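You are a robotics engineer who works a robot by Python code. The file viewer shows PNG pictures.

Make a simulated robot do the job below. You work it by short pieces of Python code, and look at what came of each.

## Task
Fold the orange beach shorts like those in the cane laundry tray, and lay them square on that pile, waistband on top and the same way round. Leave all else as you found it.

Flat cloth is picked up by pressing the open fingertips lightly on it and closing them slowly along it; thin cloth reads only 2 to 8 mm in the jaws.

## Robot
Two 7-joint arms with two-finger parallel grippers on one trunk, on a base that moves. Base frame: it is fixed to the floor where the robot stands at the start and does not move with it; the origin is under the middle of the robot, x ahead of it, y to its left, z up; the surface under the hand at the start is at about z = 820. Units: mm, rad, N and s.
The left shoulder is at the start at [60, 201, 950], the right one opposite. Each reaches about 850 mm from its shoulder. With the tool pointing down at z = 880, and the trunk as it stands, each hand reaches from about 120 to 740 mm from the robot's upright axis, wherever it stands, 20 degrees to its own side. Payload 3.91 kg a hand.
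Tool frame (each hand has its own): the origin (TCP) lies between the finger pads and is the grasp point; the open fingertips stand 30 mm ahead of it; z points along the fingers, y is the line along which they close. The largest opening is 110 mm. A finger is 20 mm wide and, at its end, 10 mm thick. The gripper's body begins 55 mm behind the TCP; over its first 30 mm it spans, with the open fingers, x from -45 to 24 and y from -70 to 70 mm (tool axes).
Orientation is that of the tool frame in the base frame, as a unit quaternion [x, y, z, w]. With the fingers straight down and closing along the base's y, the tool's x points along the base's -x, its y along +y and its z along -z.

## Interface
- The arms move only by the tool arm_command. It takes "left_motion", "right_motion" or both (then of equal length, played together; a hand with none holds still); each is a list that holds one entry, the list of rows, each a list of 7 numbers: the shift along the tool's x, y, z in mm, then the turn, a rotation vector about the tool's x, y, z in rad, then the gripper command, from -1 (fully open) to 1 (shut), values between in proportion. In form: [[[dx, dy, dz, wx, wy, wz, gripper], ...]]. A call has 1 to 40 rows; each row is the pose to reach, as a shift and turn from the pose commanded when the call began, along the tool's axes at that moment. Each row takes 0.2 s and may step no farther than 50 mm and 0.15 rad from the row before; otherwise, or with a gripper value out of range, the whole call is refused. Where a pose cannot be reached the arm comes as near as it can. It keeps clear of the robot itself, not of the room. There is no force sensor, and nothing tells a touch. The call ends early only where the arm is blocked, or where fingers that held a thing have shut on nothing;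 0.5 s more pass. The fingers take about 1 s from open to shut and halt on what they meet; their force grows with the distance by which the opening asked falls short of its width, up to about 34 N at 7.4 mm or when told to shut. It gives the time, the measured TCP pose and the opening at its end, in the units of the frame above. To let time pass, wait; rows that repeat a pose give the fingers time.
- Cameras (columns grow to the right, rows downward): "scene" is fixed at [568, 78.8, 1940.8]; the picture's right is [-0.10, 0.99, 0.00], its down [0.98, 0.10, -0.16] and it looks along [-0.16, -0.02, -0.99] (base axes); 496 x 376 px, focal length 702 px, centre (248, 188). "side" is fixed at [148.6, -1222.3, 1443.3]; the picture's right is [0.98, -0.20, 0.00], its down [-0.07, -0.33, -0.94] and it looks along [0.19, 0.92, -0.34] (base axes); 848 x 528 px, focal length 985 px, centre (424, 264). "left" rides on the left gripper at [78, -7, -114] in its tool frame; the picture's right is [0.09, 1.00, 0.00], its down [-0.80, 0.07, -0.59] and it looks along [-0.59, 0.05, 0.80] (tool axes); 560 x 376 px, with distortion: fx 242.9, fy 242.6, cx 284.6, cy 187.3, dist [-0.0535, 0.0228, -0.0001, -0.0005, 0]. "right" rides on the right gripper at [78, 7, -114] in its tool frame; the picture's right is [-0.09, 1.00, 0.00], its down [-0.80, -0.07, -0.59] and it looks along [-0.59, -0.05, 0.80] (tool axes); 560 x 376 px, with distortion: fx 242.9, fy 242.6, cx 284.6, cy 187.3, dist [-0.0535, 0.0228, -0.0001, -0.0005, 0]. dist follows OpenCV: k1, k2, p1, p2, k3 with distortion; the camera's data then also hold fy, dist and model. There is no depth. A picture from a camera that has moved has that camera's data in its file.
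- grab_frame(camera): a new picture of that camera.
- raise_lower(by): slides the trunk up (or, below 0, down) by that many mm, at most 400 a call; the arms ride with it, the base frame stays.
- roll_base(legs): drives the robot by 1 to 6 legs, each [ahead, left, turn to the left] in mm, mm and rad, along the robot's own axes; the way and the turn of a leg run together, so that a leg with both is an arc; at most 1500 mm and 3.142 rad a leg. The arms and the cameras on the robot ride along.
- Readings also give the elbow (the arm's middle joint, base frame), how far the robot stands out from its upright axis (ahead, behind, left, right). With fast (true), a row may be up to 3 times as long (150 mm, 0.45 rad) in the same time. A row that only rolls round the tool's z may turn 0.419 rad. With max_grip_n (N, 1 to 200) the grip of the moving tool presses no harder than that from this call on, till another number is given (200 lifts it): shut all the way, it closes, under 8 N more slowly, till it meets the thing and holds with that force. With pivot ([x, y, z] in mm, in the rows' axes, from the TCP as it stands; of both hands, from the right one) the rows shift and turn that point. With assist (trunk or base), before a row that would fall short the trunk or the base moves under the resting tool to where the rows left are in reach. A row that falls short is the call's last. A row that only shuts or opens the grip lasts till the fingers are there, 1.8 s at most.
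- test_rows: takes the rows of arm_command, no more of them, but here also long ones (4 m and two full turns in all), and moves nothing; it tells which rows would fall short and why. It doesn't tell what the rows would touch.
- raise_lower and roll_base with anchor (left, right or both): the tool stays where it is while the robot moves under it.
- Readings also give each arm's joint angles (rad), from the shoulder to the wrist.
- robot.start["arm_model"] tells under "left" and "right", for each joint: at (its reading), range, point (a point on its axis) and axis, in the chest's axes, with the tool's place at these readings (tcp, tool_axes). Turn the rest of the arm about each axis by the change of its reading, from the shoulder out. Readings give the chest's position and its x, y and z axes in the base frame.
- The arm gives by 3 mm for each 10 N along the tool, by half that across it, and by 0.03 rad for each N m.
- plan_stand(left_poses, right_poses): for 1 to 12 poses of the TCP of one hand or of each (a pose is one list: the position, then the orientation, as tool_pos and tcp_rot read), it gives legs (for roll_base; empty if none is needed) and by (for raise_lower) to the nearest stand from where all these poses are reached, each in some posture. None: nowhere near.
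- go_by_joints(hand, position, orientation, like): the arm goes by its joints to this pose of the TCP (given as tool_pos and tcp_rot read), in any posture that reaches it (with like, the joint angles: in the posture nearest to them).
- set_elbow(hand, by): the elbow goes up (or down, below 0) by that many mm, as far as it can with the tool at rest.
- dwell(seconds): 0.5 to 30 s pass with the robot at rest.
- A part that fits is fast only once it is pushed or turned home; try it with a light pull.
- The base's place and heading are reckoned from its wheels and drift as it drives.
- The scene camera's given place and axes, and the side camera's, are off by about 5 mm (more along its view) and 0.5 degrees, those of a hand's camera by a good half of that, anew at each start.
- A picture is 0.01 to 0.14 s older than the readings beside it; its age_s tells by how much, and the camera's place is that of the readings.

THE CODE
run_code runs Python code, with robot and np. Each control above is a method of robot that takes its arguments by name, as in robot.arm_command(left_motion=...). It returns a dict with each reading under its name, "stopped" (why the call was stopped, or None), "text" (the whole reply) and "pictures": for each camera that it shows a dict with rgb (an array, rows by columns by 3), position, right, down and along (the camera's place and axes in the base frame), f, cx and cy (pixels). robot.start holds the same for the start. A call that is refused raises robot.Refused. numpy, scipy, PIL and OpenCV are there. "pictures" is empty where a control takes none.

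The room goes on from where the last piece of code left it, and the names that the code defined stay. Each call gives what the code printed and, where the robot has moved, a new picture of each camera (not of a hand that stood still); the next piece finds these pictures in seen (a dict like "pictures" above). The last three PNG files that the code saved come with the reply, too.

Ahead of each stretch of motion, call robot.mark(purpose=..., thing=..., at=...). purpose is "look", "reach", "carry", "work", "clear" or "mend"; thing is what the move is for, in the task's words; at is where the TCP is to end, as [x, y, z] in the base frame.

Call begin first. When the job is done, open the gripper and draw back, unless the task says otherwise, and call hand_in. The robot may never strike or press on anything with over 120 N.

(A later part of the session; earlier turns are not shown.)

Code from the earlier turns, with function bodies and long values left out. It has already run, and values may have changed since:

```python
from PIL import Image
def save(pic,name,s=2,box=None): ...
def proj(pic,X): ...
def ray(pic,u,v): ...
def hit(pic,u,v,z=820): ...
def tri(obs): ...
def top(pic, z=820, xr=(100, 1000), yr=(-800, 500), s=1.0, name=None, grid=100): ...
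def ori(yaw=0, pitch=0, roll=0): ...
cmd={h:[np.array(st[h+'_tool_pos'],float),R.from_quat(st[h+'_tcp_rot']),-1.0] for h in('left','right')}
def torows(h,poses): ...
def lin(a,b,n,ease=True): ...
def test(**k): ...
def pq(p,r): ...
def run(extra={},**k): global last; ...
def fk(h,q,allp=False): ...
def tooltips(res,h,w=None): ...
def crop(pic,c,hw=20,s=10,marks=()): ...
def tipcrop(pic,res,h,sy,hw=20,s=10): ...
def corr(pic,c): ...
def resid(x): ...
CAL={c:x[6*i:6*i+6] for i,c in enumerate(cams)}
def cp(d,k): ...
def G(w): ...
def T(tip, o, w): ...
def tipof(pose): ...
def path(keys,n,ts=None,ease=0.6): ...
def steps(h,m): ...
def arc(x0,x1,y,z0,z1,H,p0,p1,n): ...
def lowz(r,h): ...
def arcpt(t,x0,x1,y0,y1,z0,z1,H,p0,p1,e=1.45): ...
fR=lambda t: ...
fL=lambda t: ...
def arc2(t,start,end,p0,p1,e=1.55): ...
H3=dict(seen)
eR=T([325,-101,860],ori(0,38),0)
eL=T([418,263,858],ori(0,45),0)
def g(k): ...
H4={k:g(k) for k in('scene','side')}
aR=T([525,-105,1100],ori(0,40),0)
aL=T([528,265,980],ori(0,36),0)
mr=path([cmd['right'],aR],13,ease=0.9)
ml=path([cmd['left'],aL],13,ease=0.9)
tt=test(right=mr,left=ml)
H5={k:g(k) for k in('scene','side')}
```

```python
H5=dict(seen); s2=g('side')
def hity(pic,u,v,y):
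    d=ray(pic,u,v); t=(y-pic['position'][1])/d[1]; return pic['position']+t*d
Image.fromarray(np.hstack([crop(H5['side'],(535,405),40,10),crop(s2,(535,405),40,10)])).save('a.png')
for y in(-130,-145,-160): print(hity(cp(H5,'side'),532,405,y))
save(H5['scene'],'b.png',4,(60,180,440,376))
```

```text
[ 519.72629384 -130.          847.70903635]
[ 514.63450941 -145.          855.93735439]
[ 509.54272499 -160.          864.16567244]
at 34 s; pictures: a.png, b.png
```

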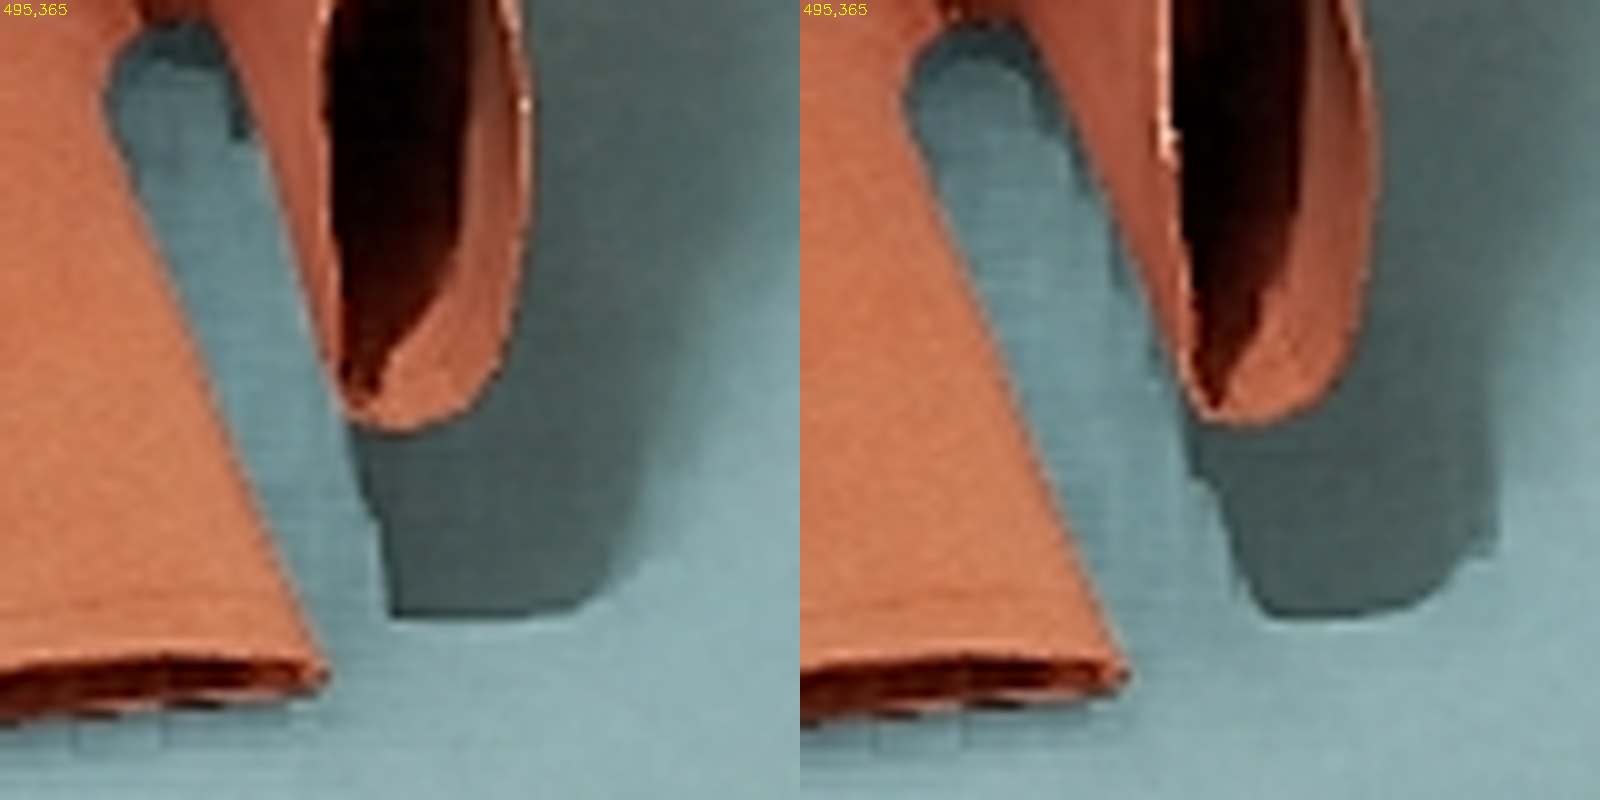

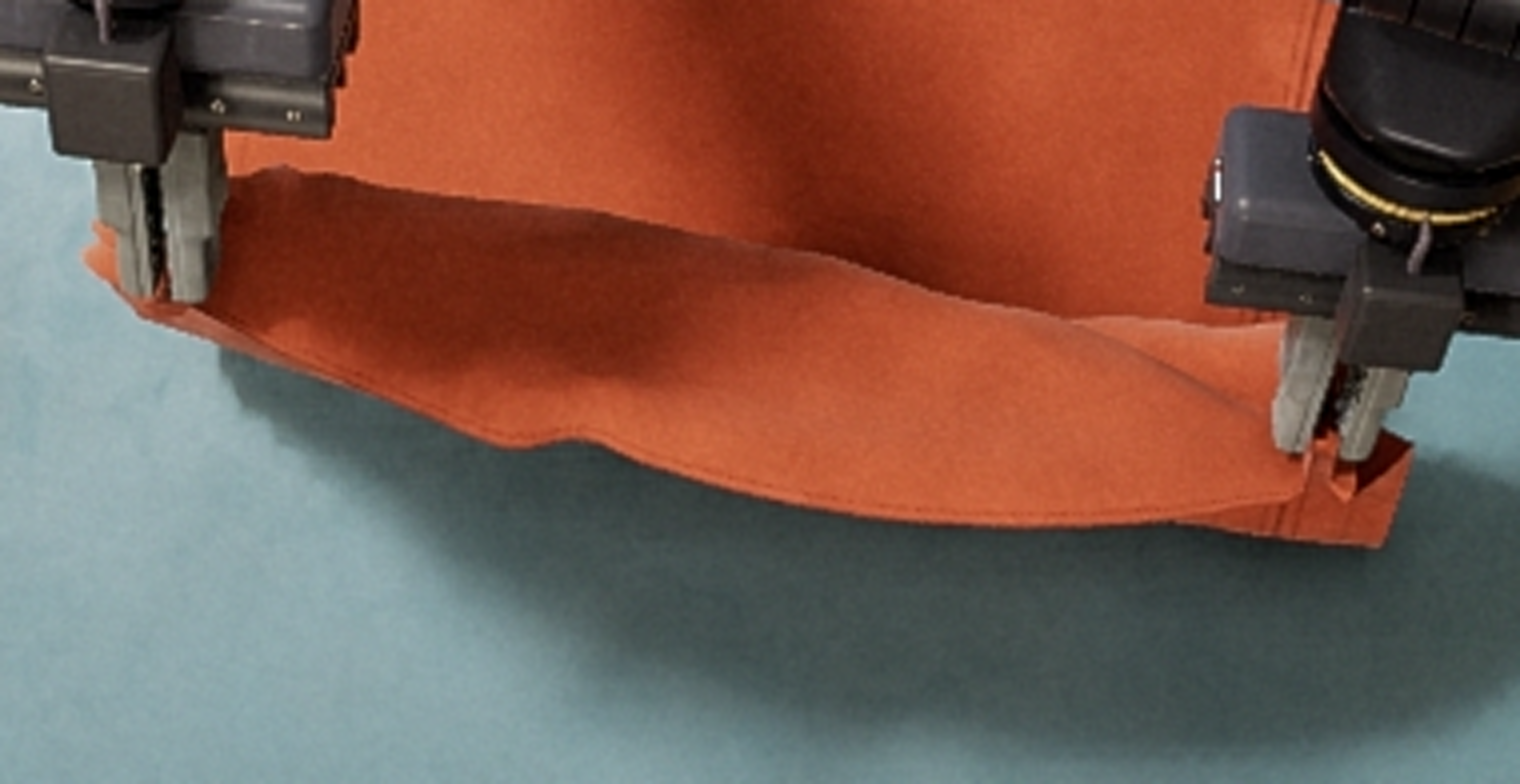

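```python
kr=[cmd['right'],T([519,-106,1066],ori(0,40),0),T([488,-107,1046],ori(0,40),0),T([400,-109,962],ori(0,39),0),T([303,-110,860],ori(0,35),0)]
kl=[cmd['left'],T([522,265,972],ori(0,37),0),T([507,265,960],ori(0,38),0),T([460,266,912],ori(0,42),0),T([408,267,858],ori(0,45),0)]
ts=[0,1.2,2.3,5.2,8.5]
mr=path(kr,19,ts,ease=0.5); ml=path(kl,19,ts,ease=0.5)
robot.mark(purpose='work',thing='orange beach shorts: lay the upper leg square on the lower',at=list(map(float,kr[-1][0])))
tt=test(right=mr,left=ml); print(tt,steps('right',mr),steps('left',ml))
if tt.startswith('every'): r=run(right=mr,left=ml)
H6={k:g(k) for k in('scene','side')}
top(cp(H6,'scene'),z=830,xr=(180,620),yr=(-230,400),s=2.5,name='a.png',grid=50)
save(H6['side'],'b.png',6,(290,260,550,470))
```

```text
every row is in reach (np.float64(24.4), 0.011) (np.float64(14.1), 0.015)
right pos [284.4, -109.9, 885.4] err [-1.4  0.1  0.8] rot err [-0.002 -0.    -0.001] w 4.4 elbow [66.0, -310.0, 1271.0] q [-0.939, 0.028, -0.087, 2.606, -1.215, 0.717, 1.778]
left pos [386.0, 266.8, 880.3] err [-0.8 -0.2  1.1] rot err [-0.     0.004 -0.004] w 10.1 elbow [50.0, 317.0, 1268.0] q [0.045, -0.028, -0.147, 2.499, -2.573, 0.195, 2.192]
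t 38.7 stopped None chest [0.7, 0.2, 950.6]
at 39 s; pictures: scene, right, left, side, a.png, b.png
```

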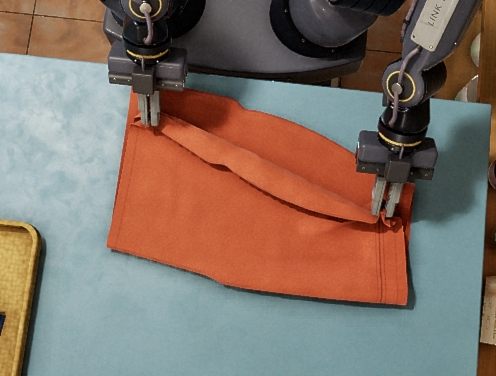

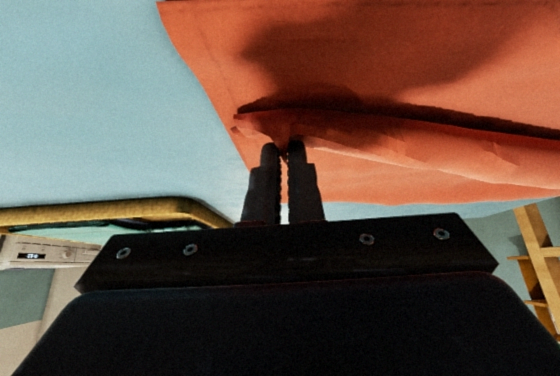

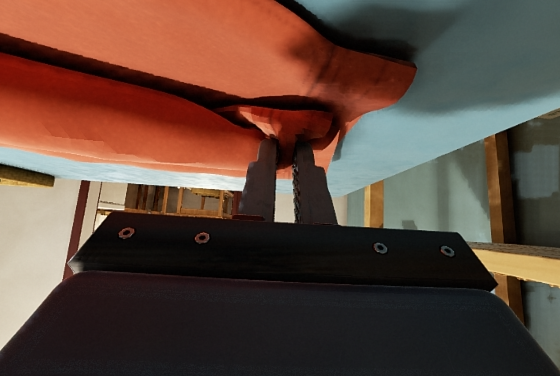

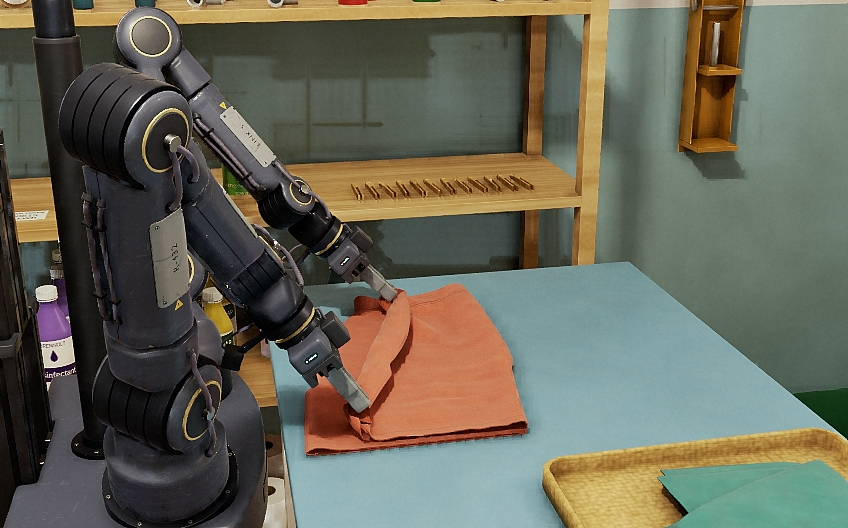

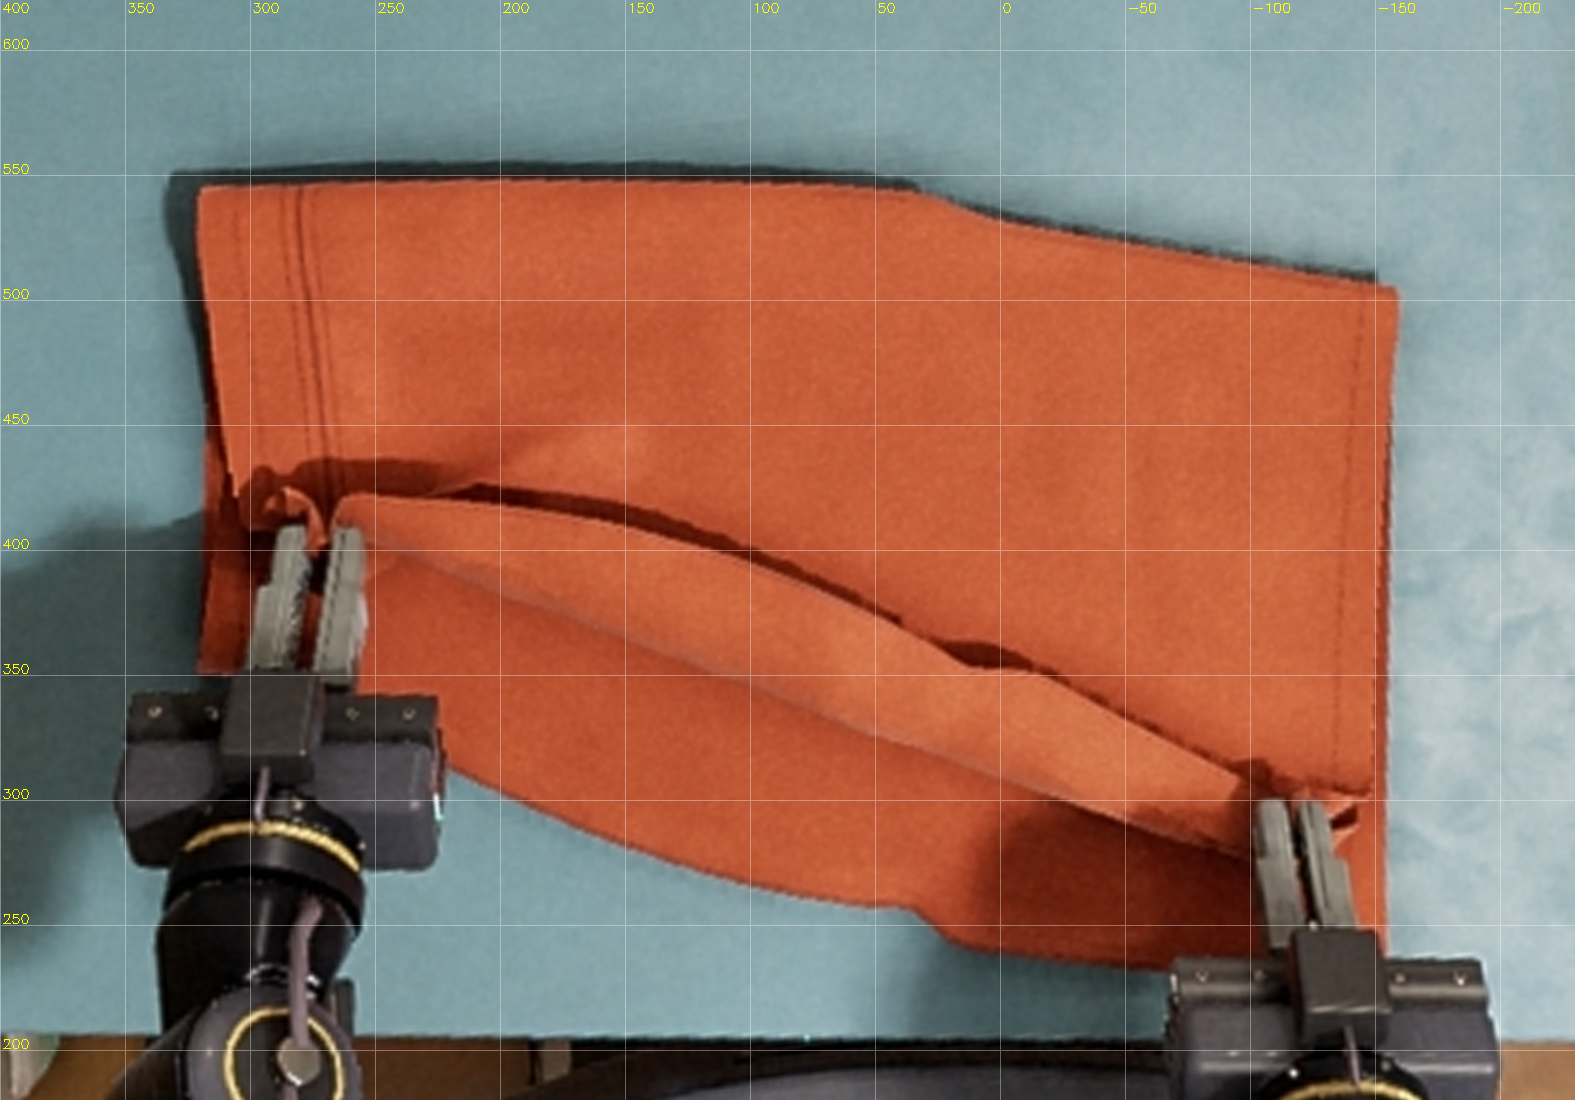

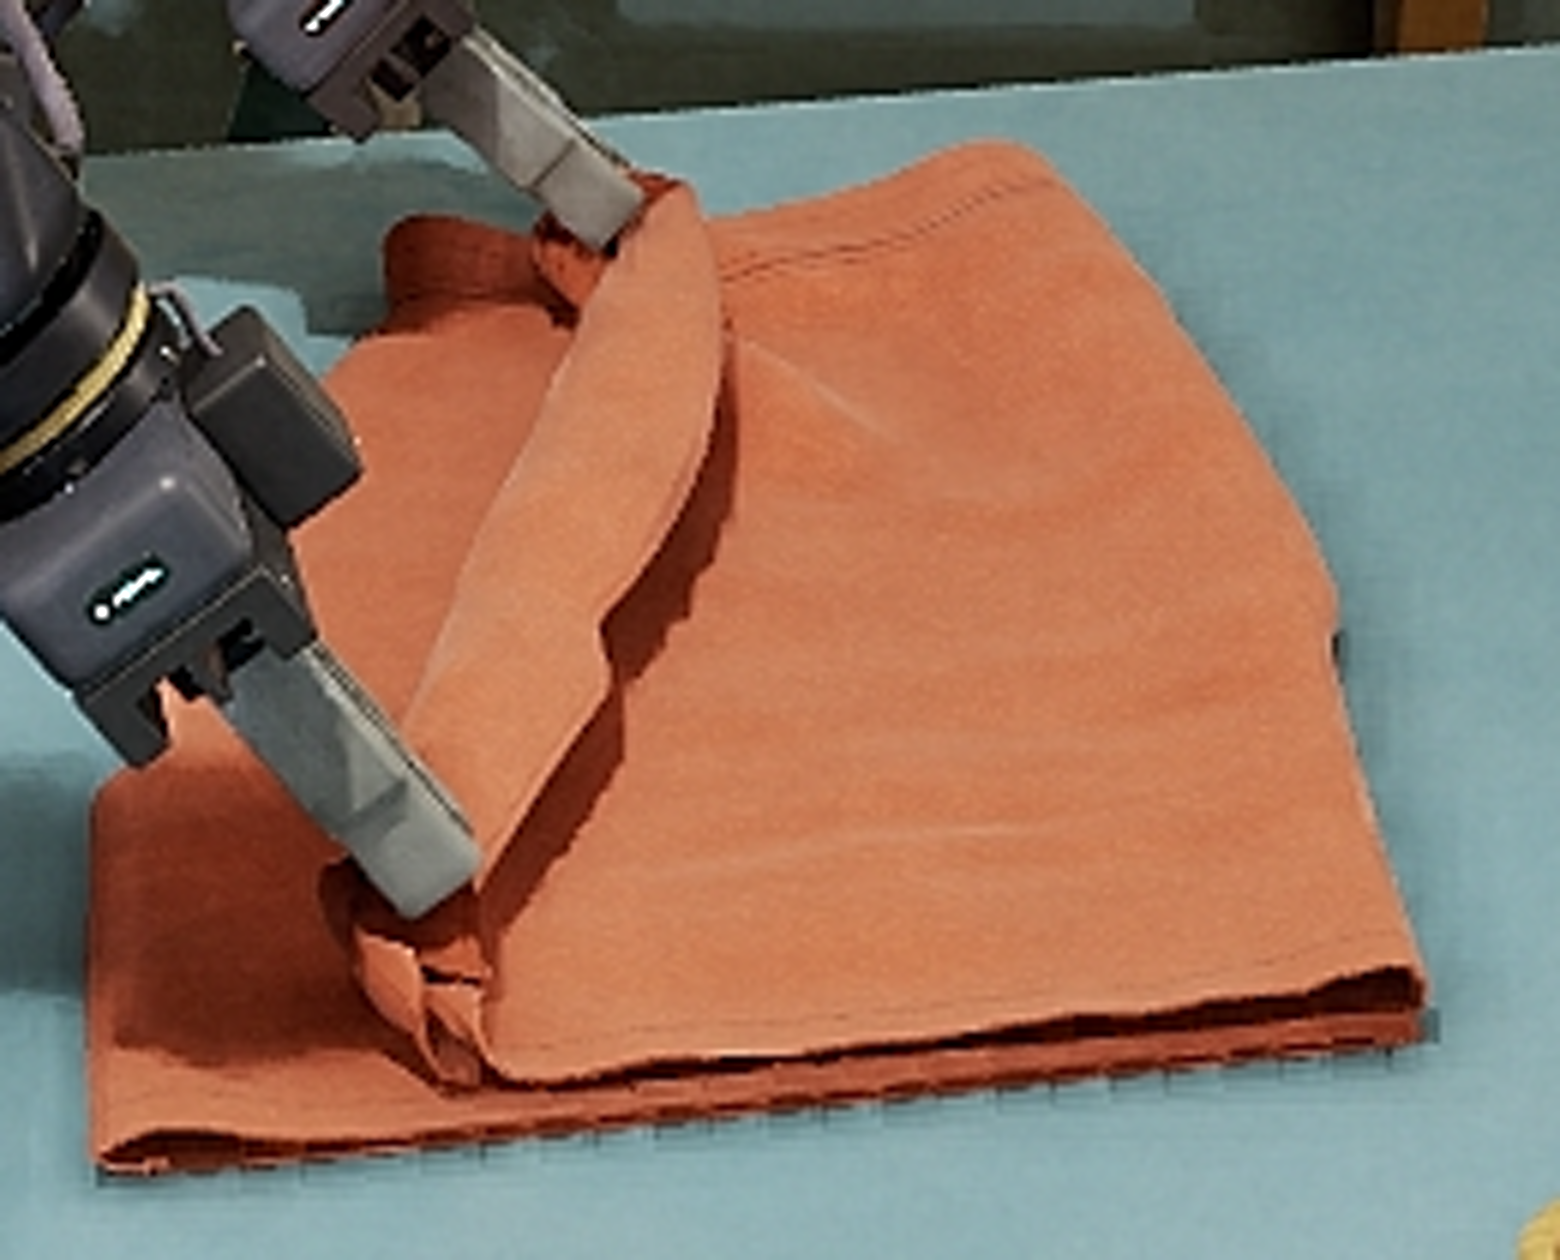

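```python
kr=[cmd['right'],T([293,-111,858],ori(0,32),0),T([285,-112,860],ori(0,29),50),T([285,-112,935],ori(0,20),60)]
kl=[cmd['left'],T([396,269,856],ori(0,43),0),T([386,270,860],ori(0,40),50),T([386,270,935],ori(0,25),60)]
def seq(keys,ns,ease=0.5):
    out=[]
    for a,b,n in zip(keys,keys[1:],ns): out+=path([a,b],n,ts=[0,1],ease=ease)
    return out
mr=seq(kr,[2,4,5]); ml=seq(kl,[2,4,5])
for m in(mr,ml):
    for i in range(2,5): m[i][2]=G(50)
robot.mark(purpose='clear',thing='orange beach shorts',at=list(map(float,kr[-1][0])))
tt=test(right=mr,left=ml); print(tt,steps('right',mr),steps('left',ml))
if tt.startswith('every'): r=run(right=mr,left=ml)
H7={k:g(k) for k in('scene','side')}
top(cp(H7,'scene'),z=830,xr=(180,620),yr=(-230,400),s=2.5,name='a.png',grid=50)
save(H7['side'],'b.png',6,(290,260,550,470))
```

```text
every row is in reach (np.float64(19.1), 0.039) (np.float64(19.7), 0.065)
right pos [274.7, -112.2, 963.4] err [-0.  -0.2  0.2] rot err [-0.002 -0.003  0.002] w 58.8 elbow [30.0, -354.0, 1250.0] q [-0.937, -0.148, -0.105, 2.3, -0.583, 1.079, 1.073]
left pos [372.3, 270.1, 963.1] err [-1.   0.1  0.9] rot err [0.    0.001 0.   ] w 61.1 elbow [-1.0, 337.0, 1253.0] q [-0.37, -0.195, -0.304, 2.155, -0.567, 0.81, 0.302]
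t 44.0 stopped None chest [0.6, 0.2, 949.8]
at 44 s; pictures: scene, right, left, side, a.png, b.png
```

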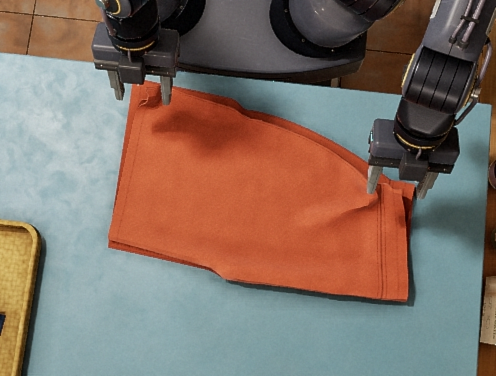

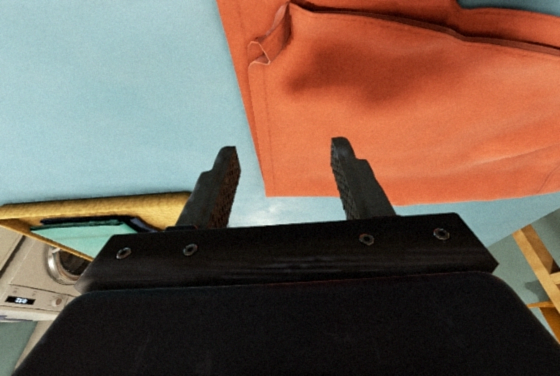

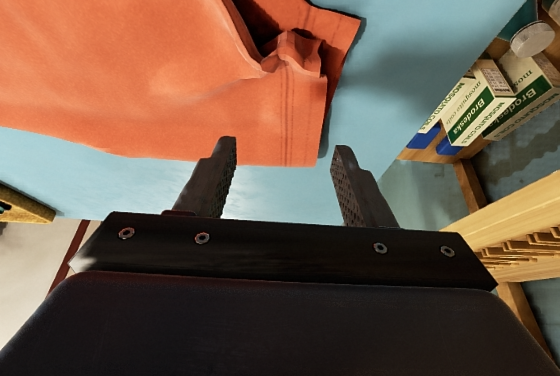

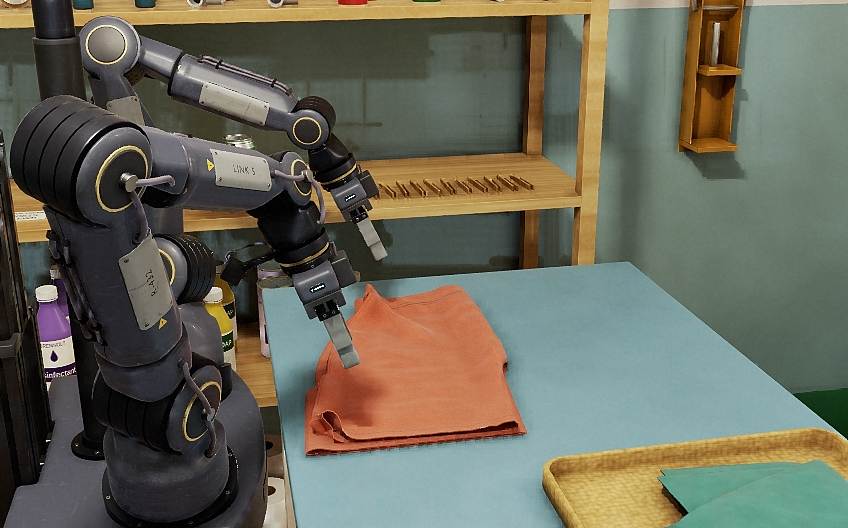

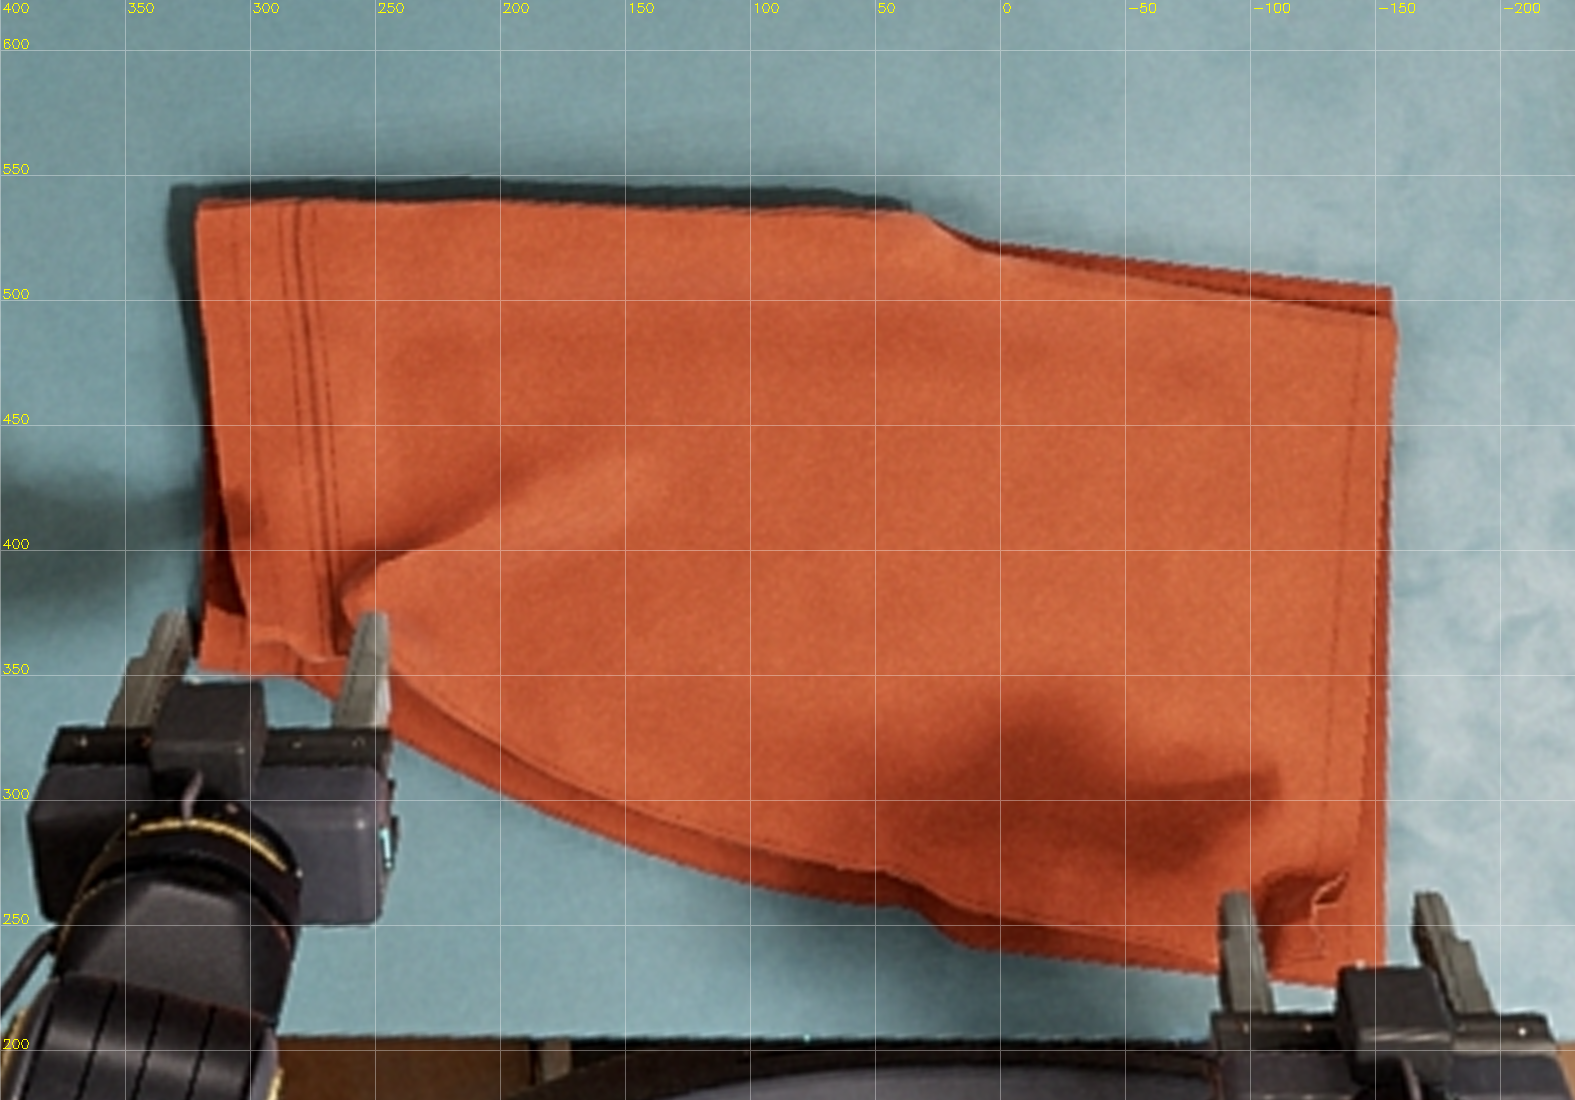

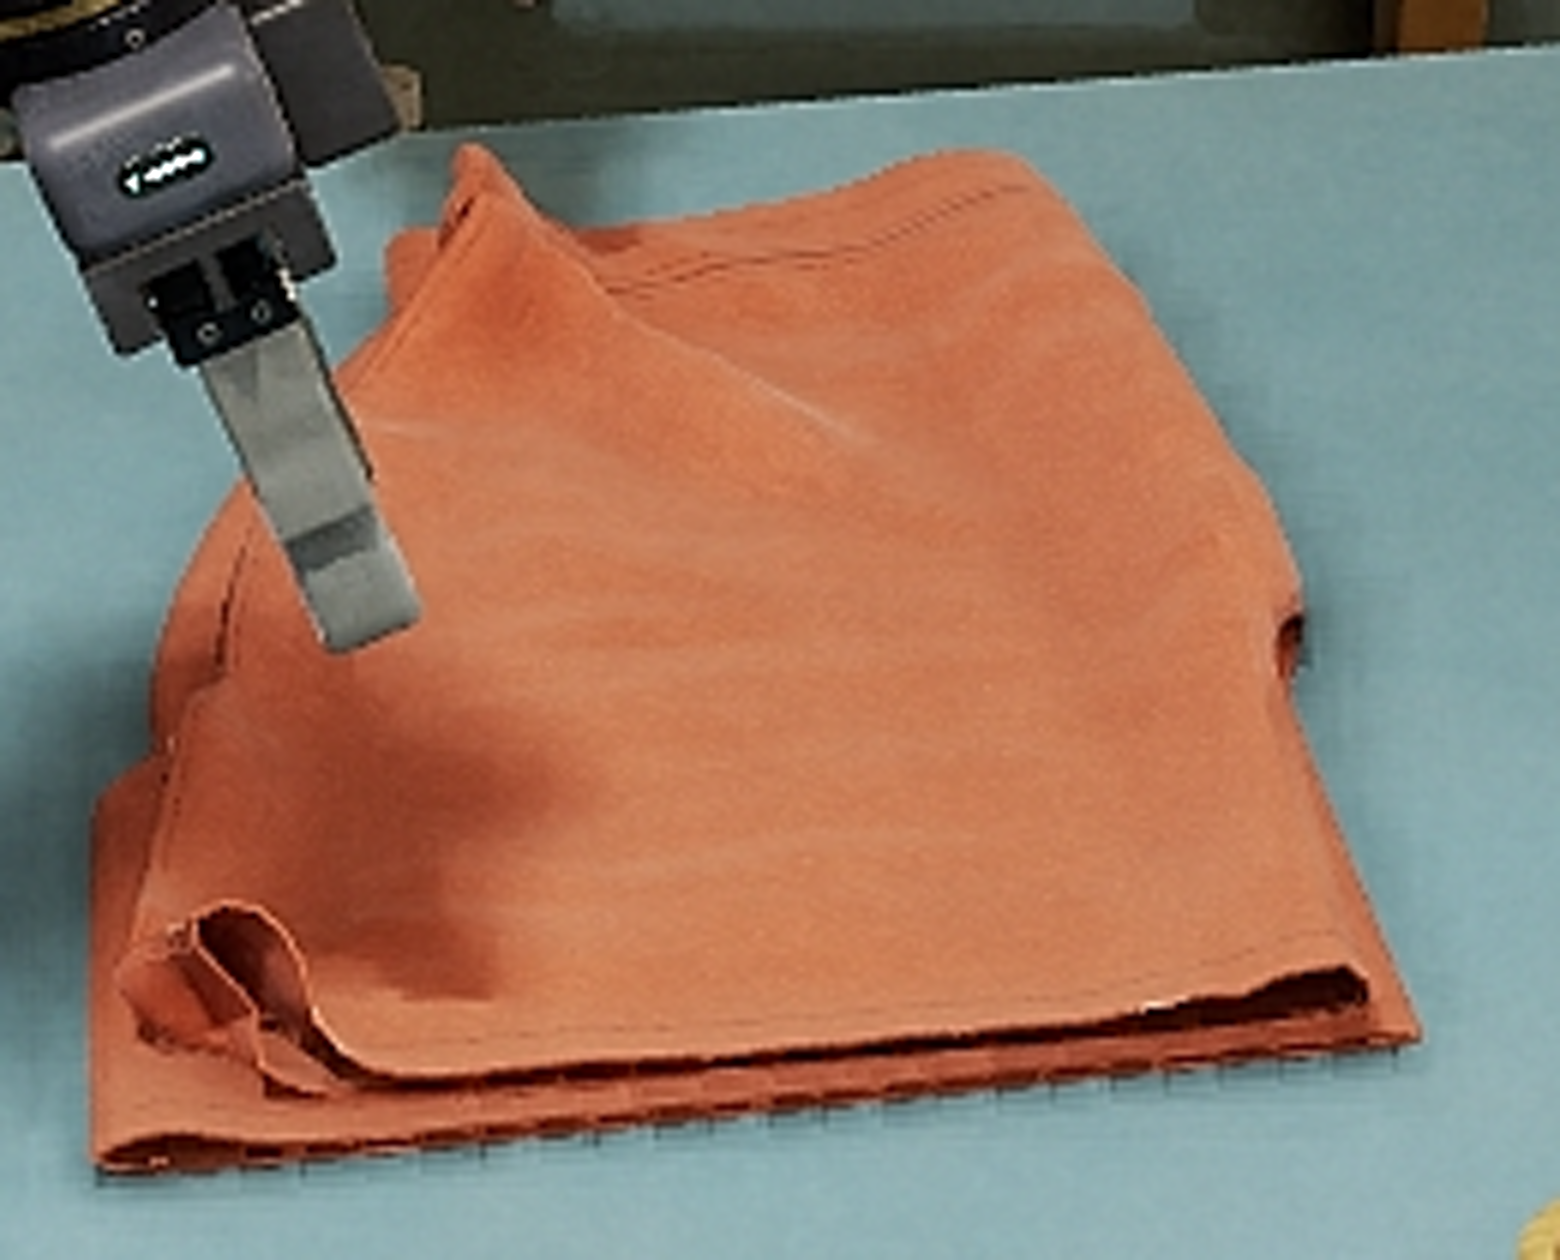

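```python
H7=dict(seen)
save(H7['right'],'a.png',9,(200,0,370,120)); save(H7['left'],'b.png',7,(180,0,400,180))
s1=g('side'); save(s1,'c.png',14,(295,385,385,460))
```

```text
at 44 s; pictures: a.png, b.png, c.png
```

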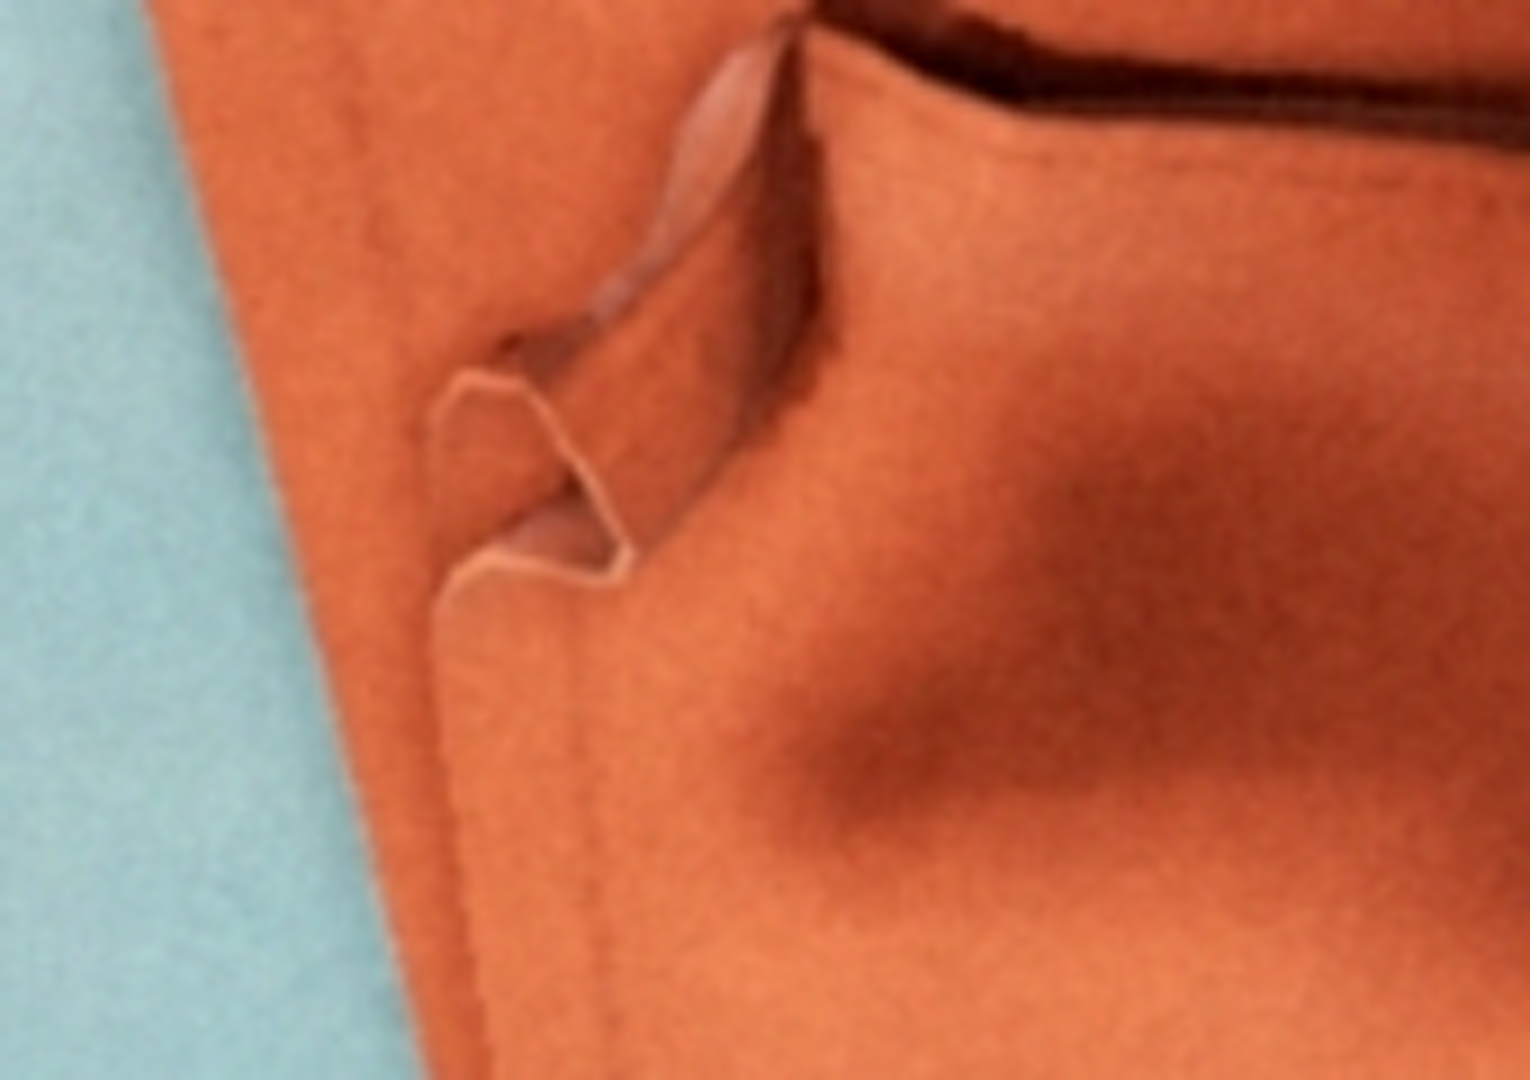

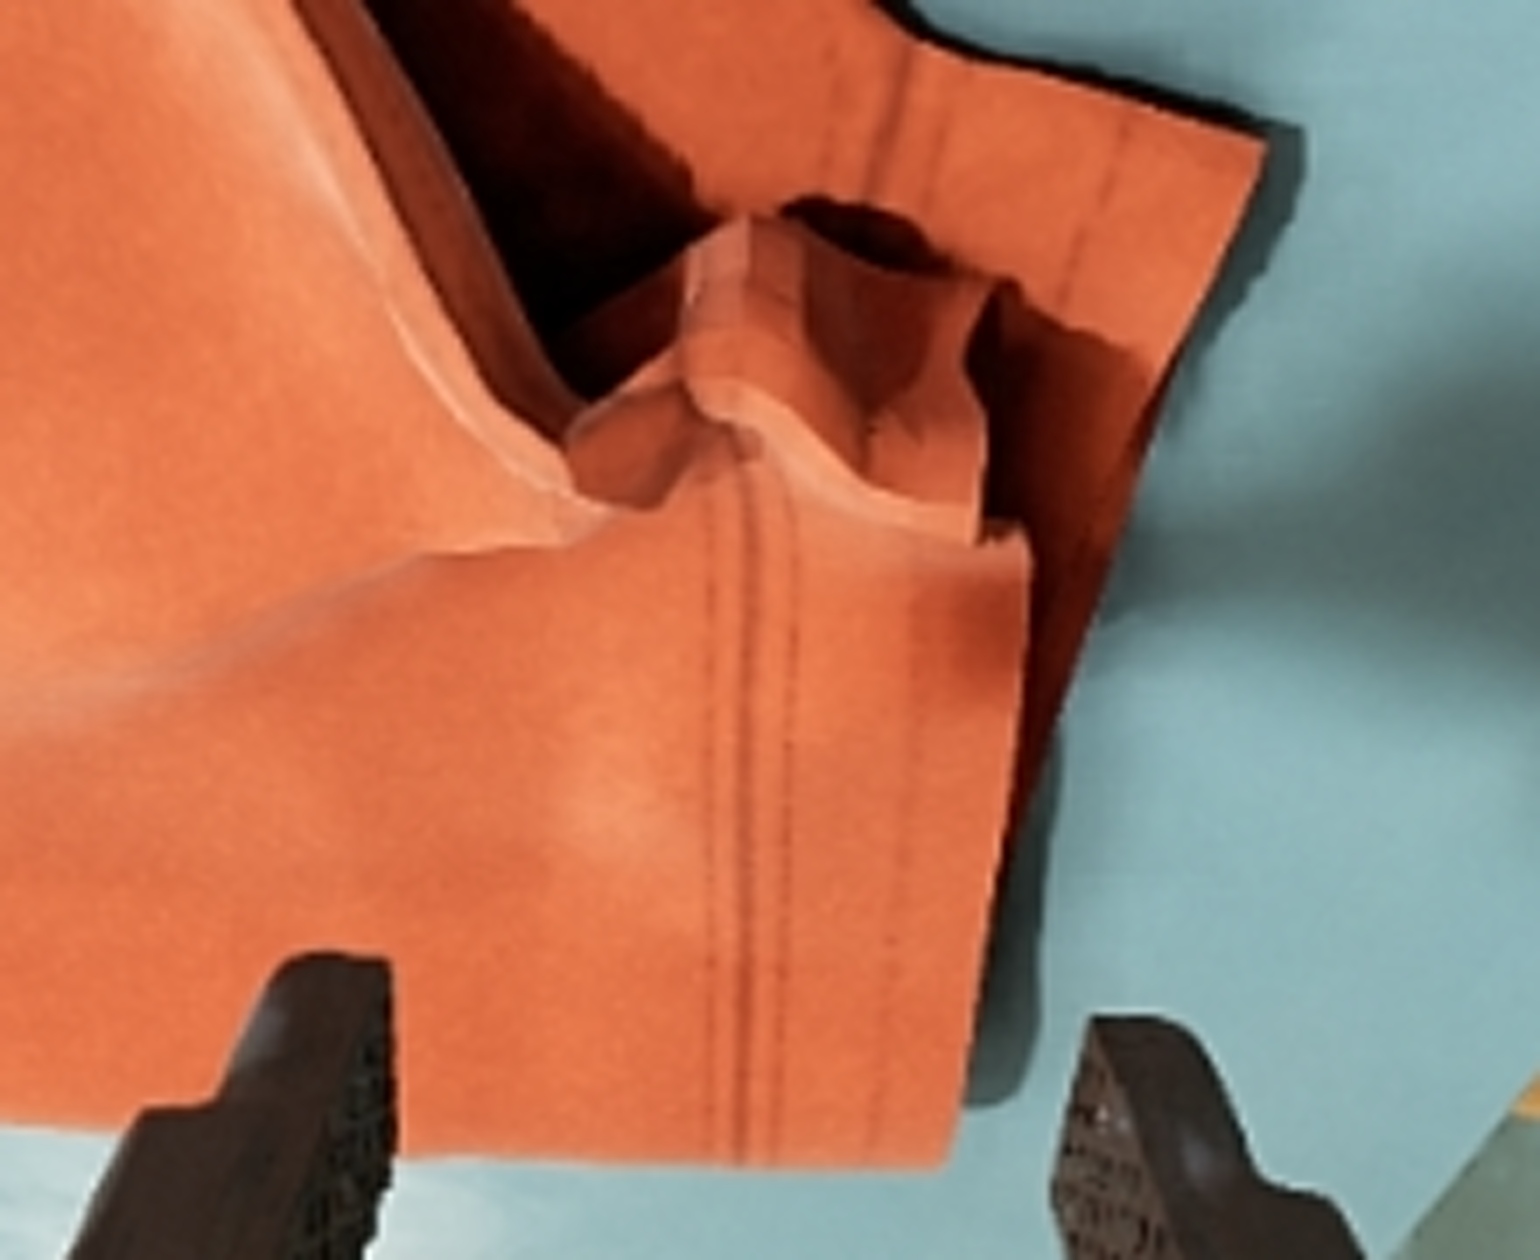

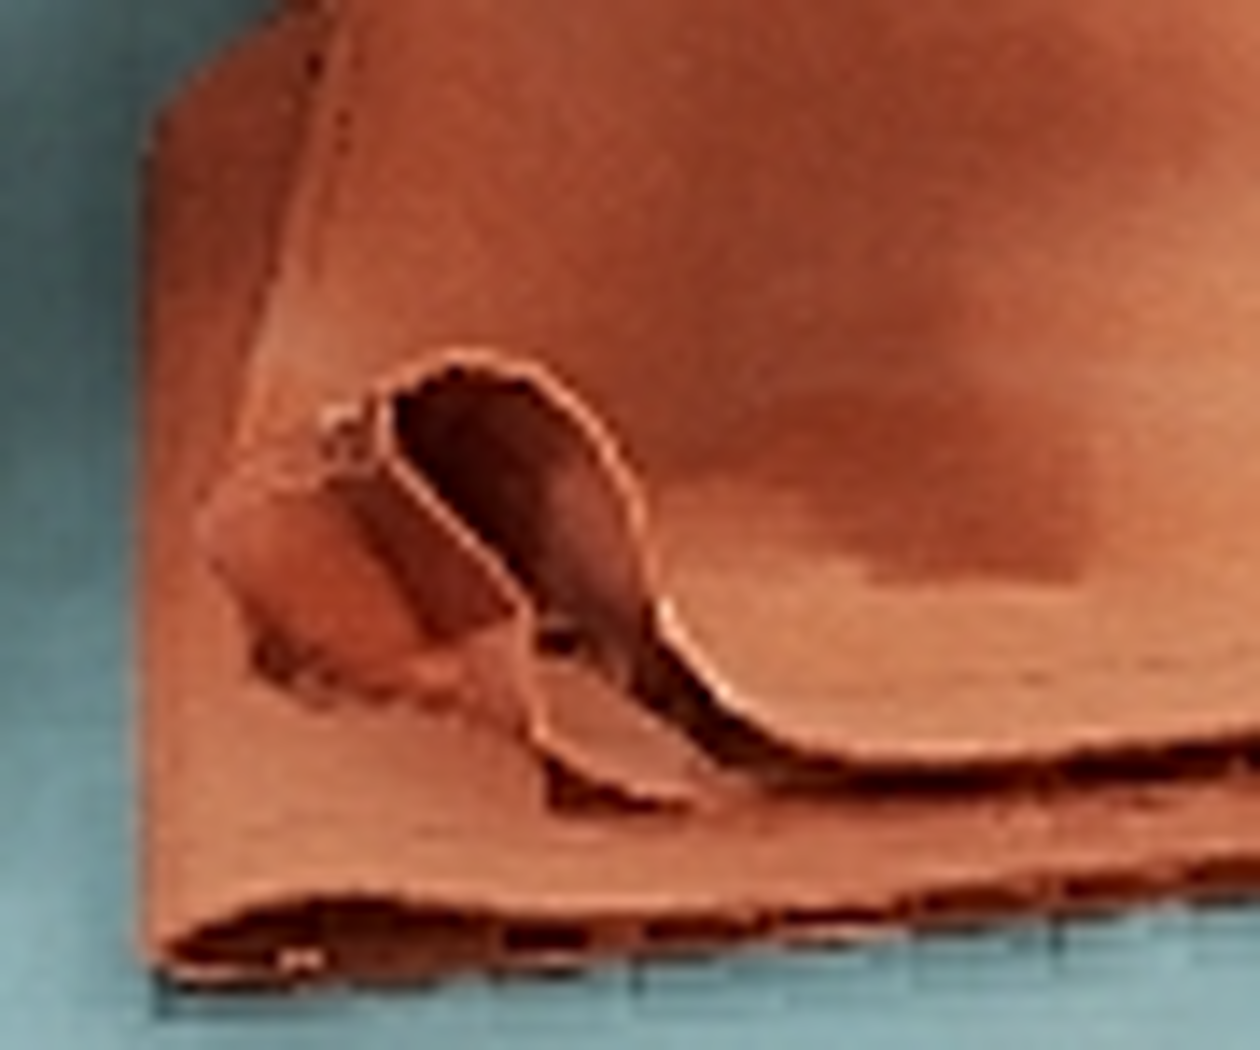

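```python
cr,cl,cs,cc=cp(H7,'right'),cp(H7,'left'),corr(s1,CAL['side']),cp(H7,'scene')
print('kink',tri([(cr,288.9,2.2),(cs,309.6,422.1)]))
for uv in((322.9,413.6),(328,410),(332.5,428.6)):
    print('peak',uv,tri([(cr,270,62.2),(cs,*uv)]))
    print('low',uv,tri([(cr,257.5,42.5),(cs,*uv)]))
print('low2',tri([(cr,251,41.7),(cs,333.5,438)]))
print('band top',tri([(cl,180+975/7,540/7),(cs,290+470/6,260+145/6)]))
print('band top',tri([(cl,180+720/7,385/7),(cs,290+470/6,260+145/6)]))
print('band ridge',tri([(cl,180+590/7,505/7),(cs,290+490/6,260+195/6)]))
print('bottom band corner',tri([(cl,180+1268/7,145/7),(cs,290+390/6,260+265/6)]))
top(cl,z=845,xr=(300,560),yr=(150,380),s=5,name='a.png',grid=20)
top(cr,z=840,xr=(200,340),yr=(-190,-40),s=8,name='b.png',grid=20)
save(H7['scene'],'c.png',12,(120,70,190,130))
```

```text
kink (array([ 232.97514279, -101.8474541 ,  839.56451901]), [array([0.3, 1.7]), array([-0.7,  0.3])])
peak (322.9, 413.6) (array([ 254.62080712, -119.78723792,  862.96988785]), [array([-2.3, -8.7]), array([ 4. , -2.7])])
low (322.9, 413.6) (array([ 247.89172825, -125.81705874,  862.30957356]), [array([0.5, 2. ]), array([-0.9,  0.5])])
peak (328, 410) (array([ 257.93645084, -119.12370623,  864.80629244]), [array([-0.8, -3. ]), array([ 1.4, -1. ])])
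low (328, 410) (array([ 251.03890614, -125.26547382,  864.52112305]), [array([1.9, 7.9]), array([-3.6,  2.1])])
peak (332.5, 428.6) (array([ 265.99437288, -121.51020096,  841.66402775]), [array([-2.1, -8.1]), array([ 4.1, -2.9])])
low (332.5, 428.6) (array([ 258.37954522, -128.26684505,  841.06799808]), [array([0.6, 2.6]), array([-1.3,  0.8])])
low2 (array([ 259.85072959, -134.6422289 ,  831.97212073]), [array([0.1, 0.5]), array([-0.3,  0.2])])
band top (array([371.3230678 , 292.29429131, 871.81168296]), [array([ 0. , -1.3]), array([ 0.4, -0.3])])
band top (array([361.3325515 , 264.67005617, 878.15116017]), [array([-0. , 10.3]), array([-3.2,  2.3])])
band ridge (array([370.69960243, 251.52190314, 872.62778126]), [array([-0.1, -1.6]), array([ 0.5, -0.4])])
bottom band corner (array([351.91712175, 323.1770364 , 825.26076407]), [array([ 0.1, -0.5]), array([ 0.2, -0.1])])
at 44 s; pictures: a.png, b.png, c.png
```

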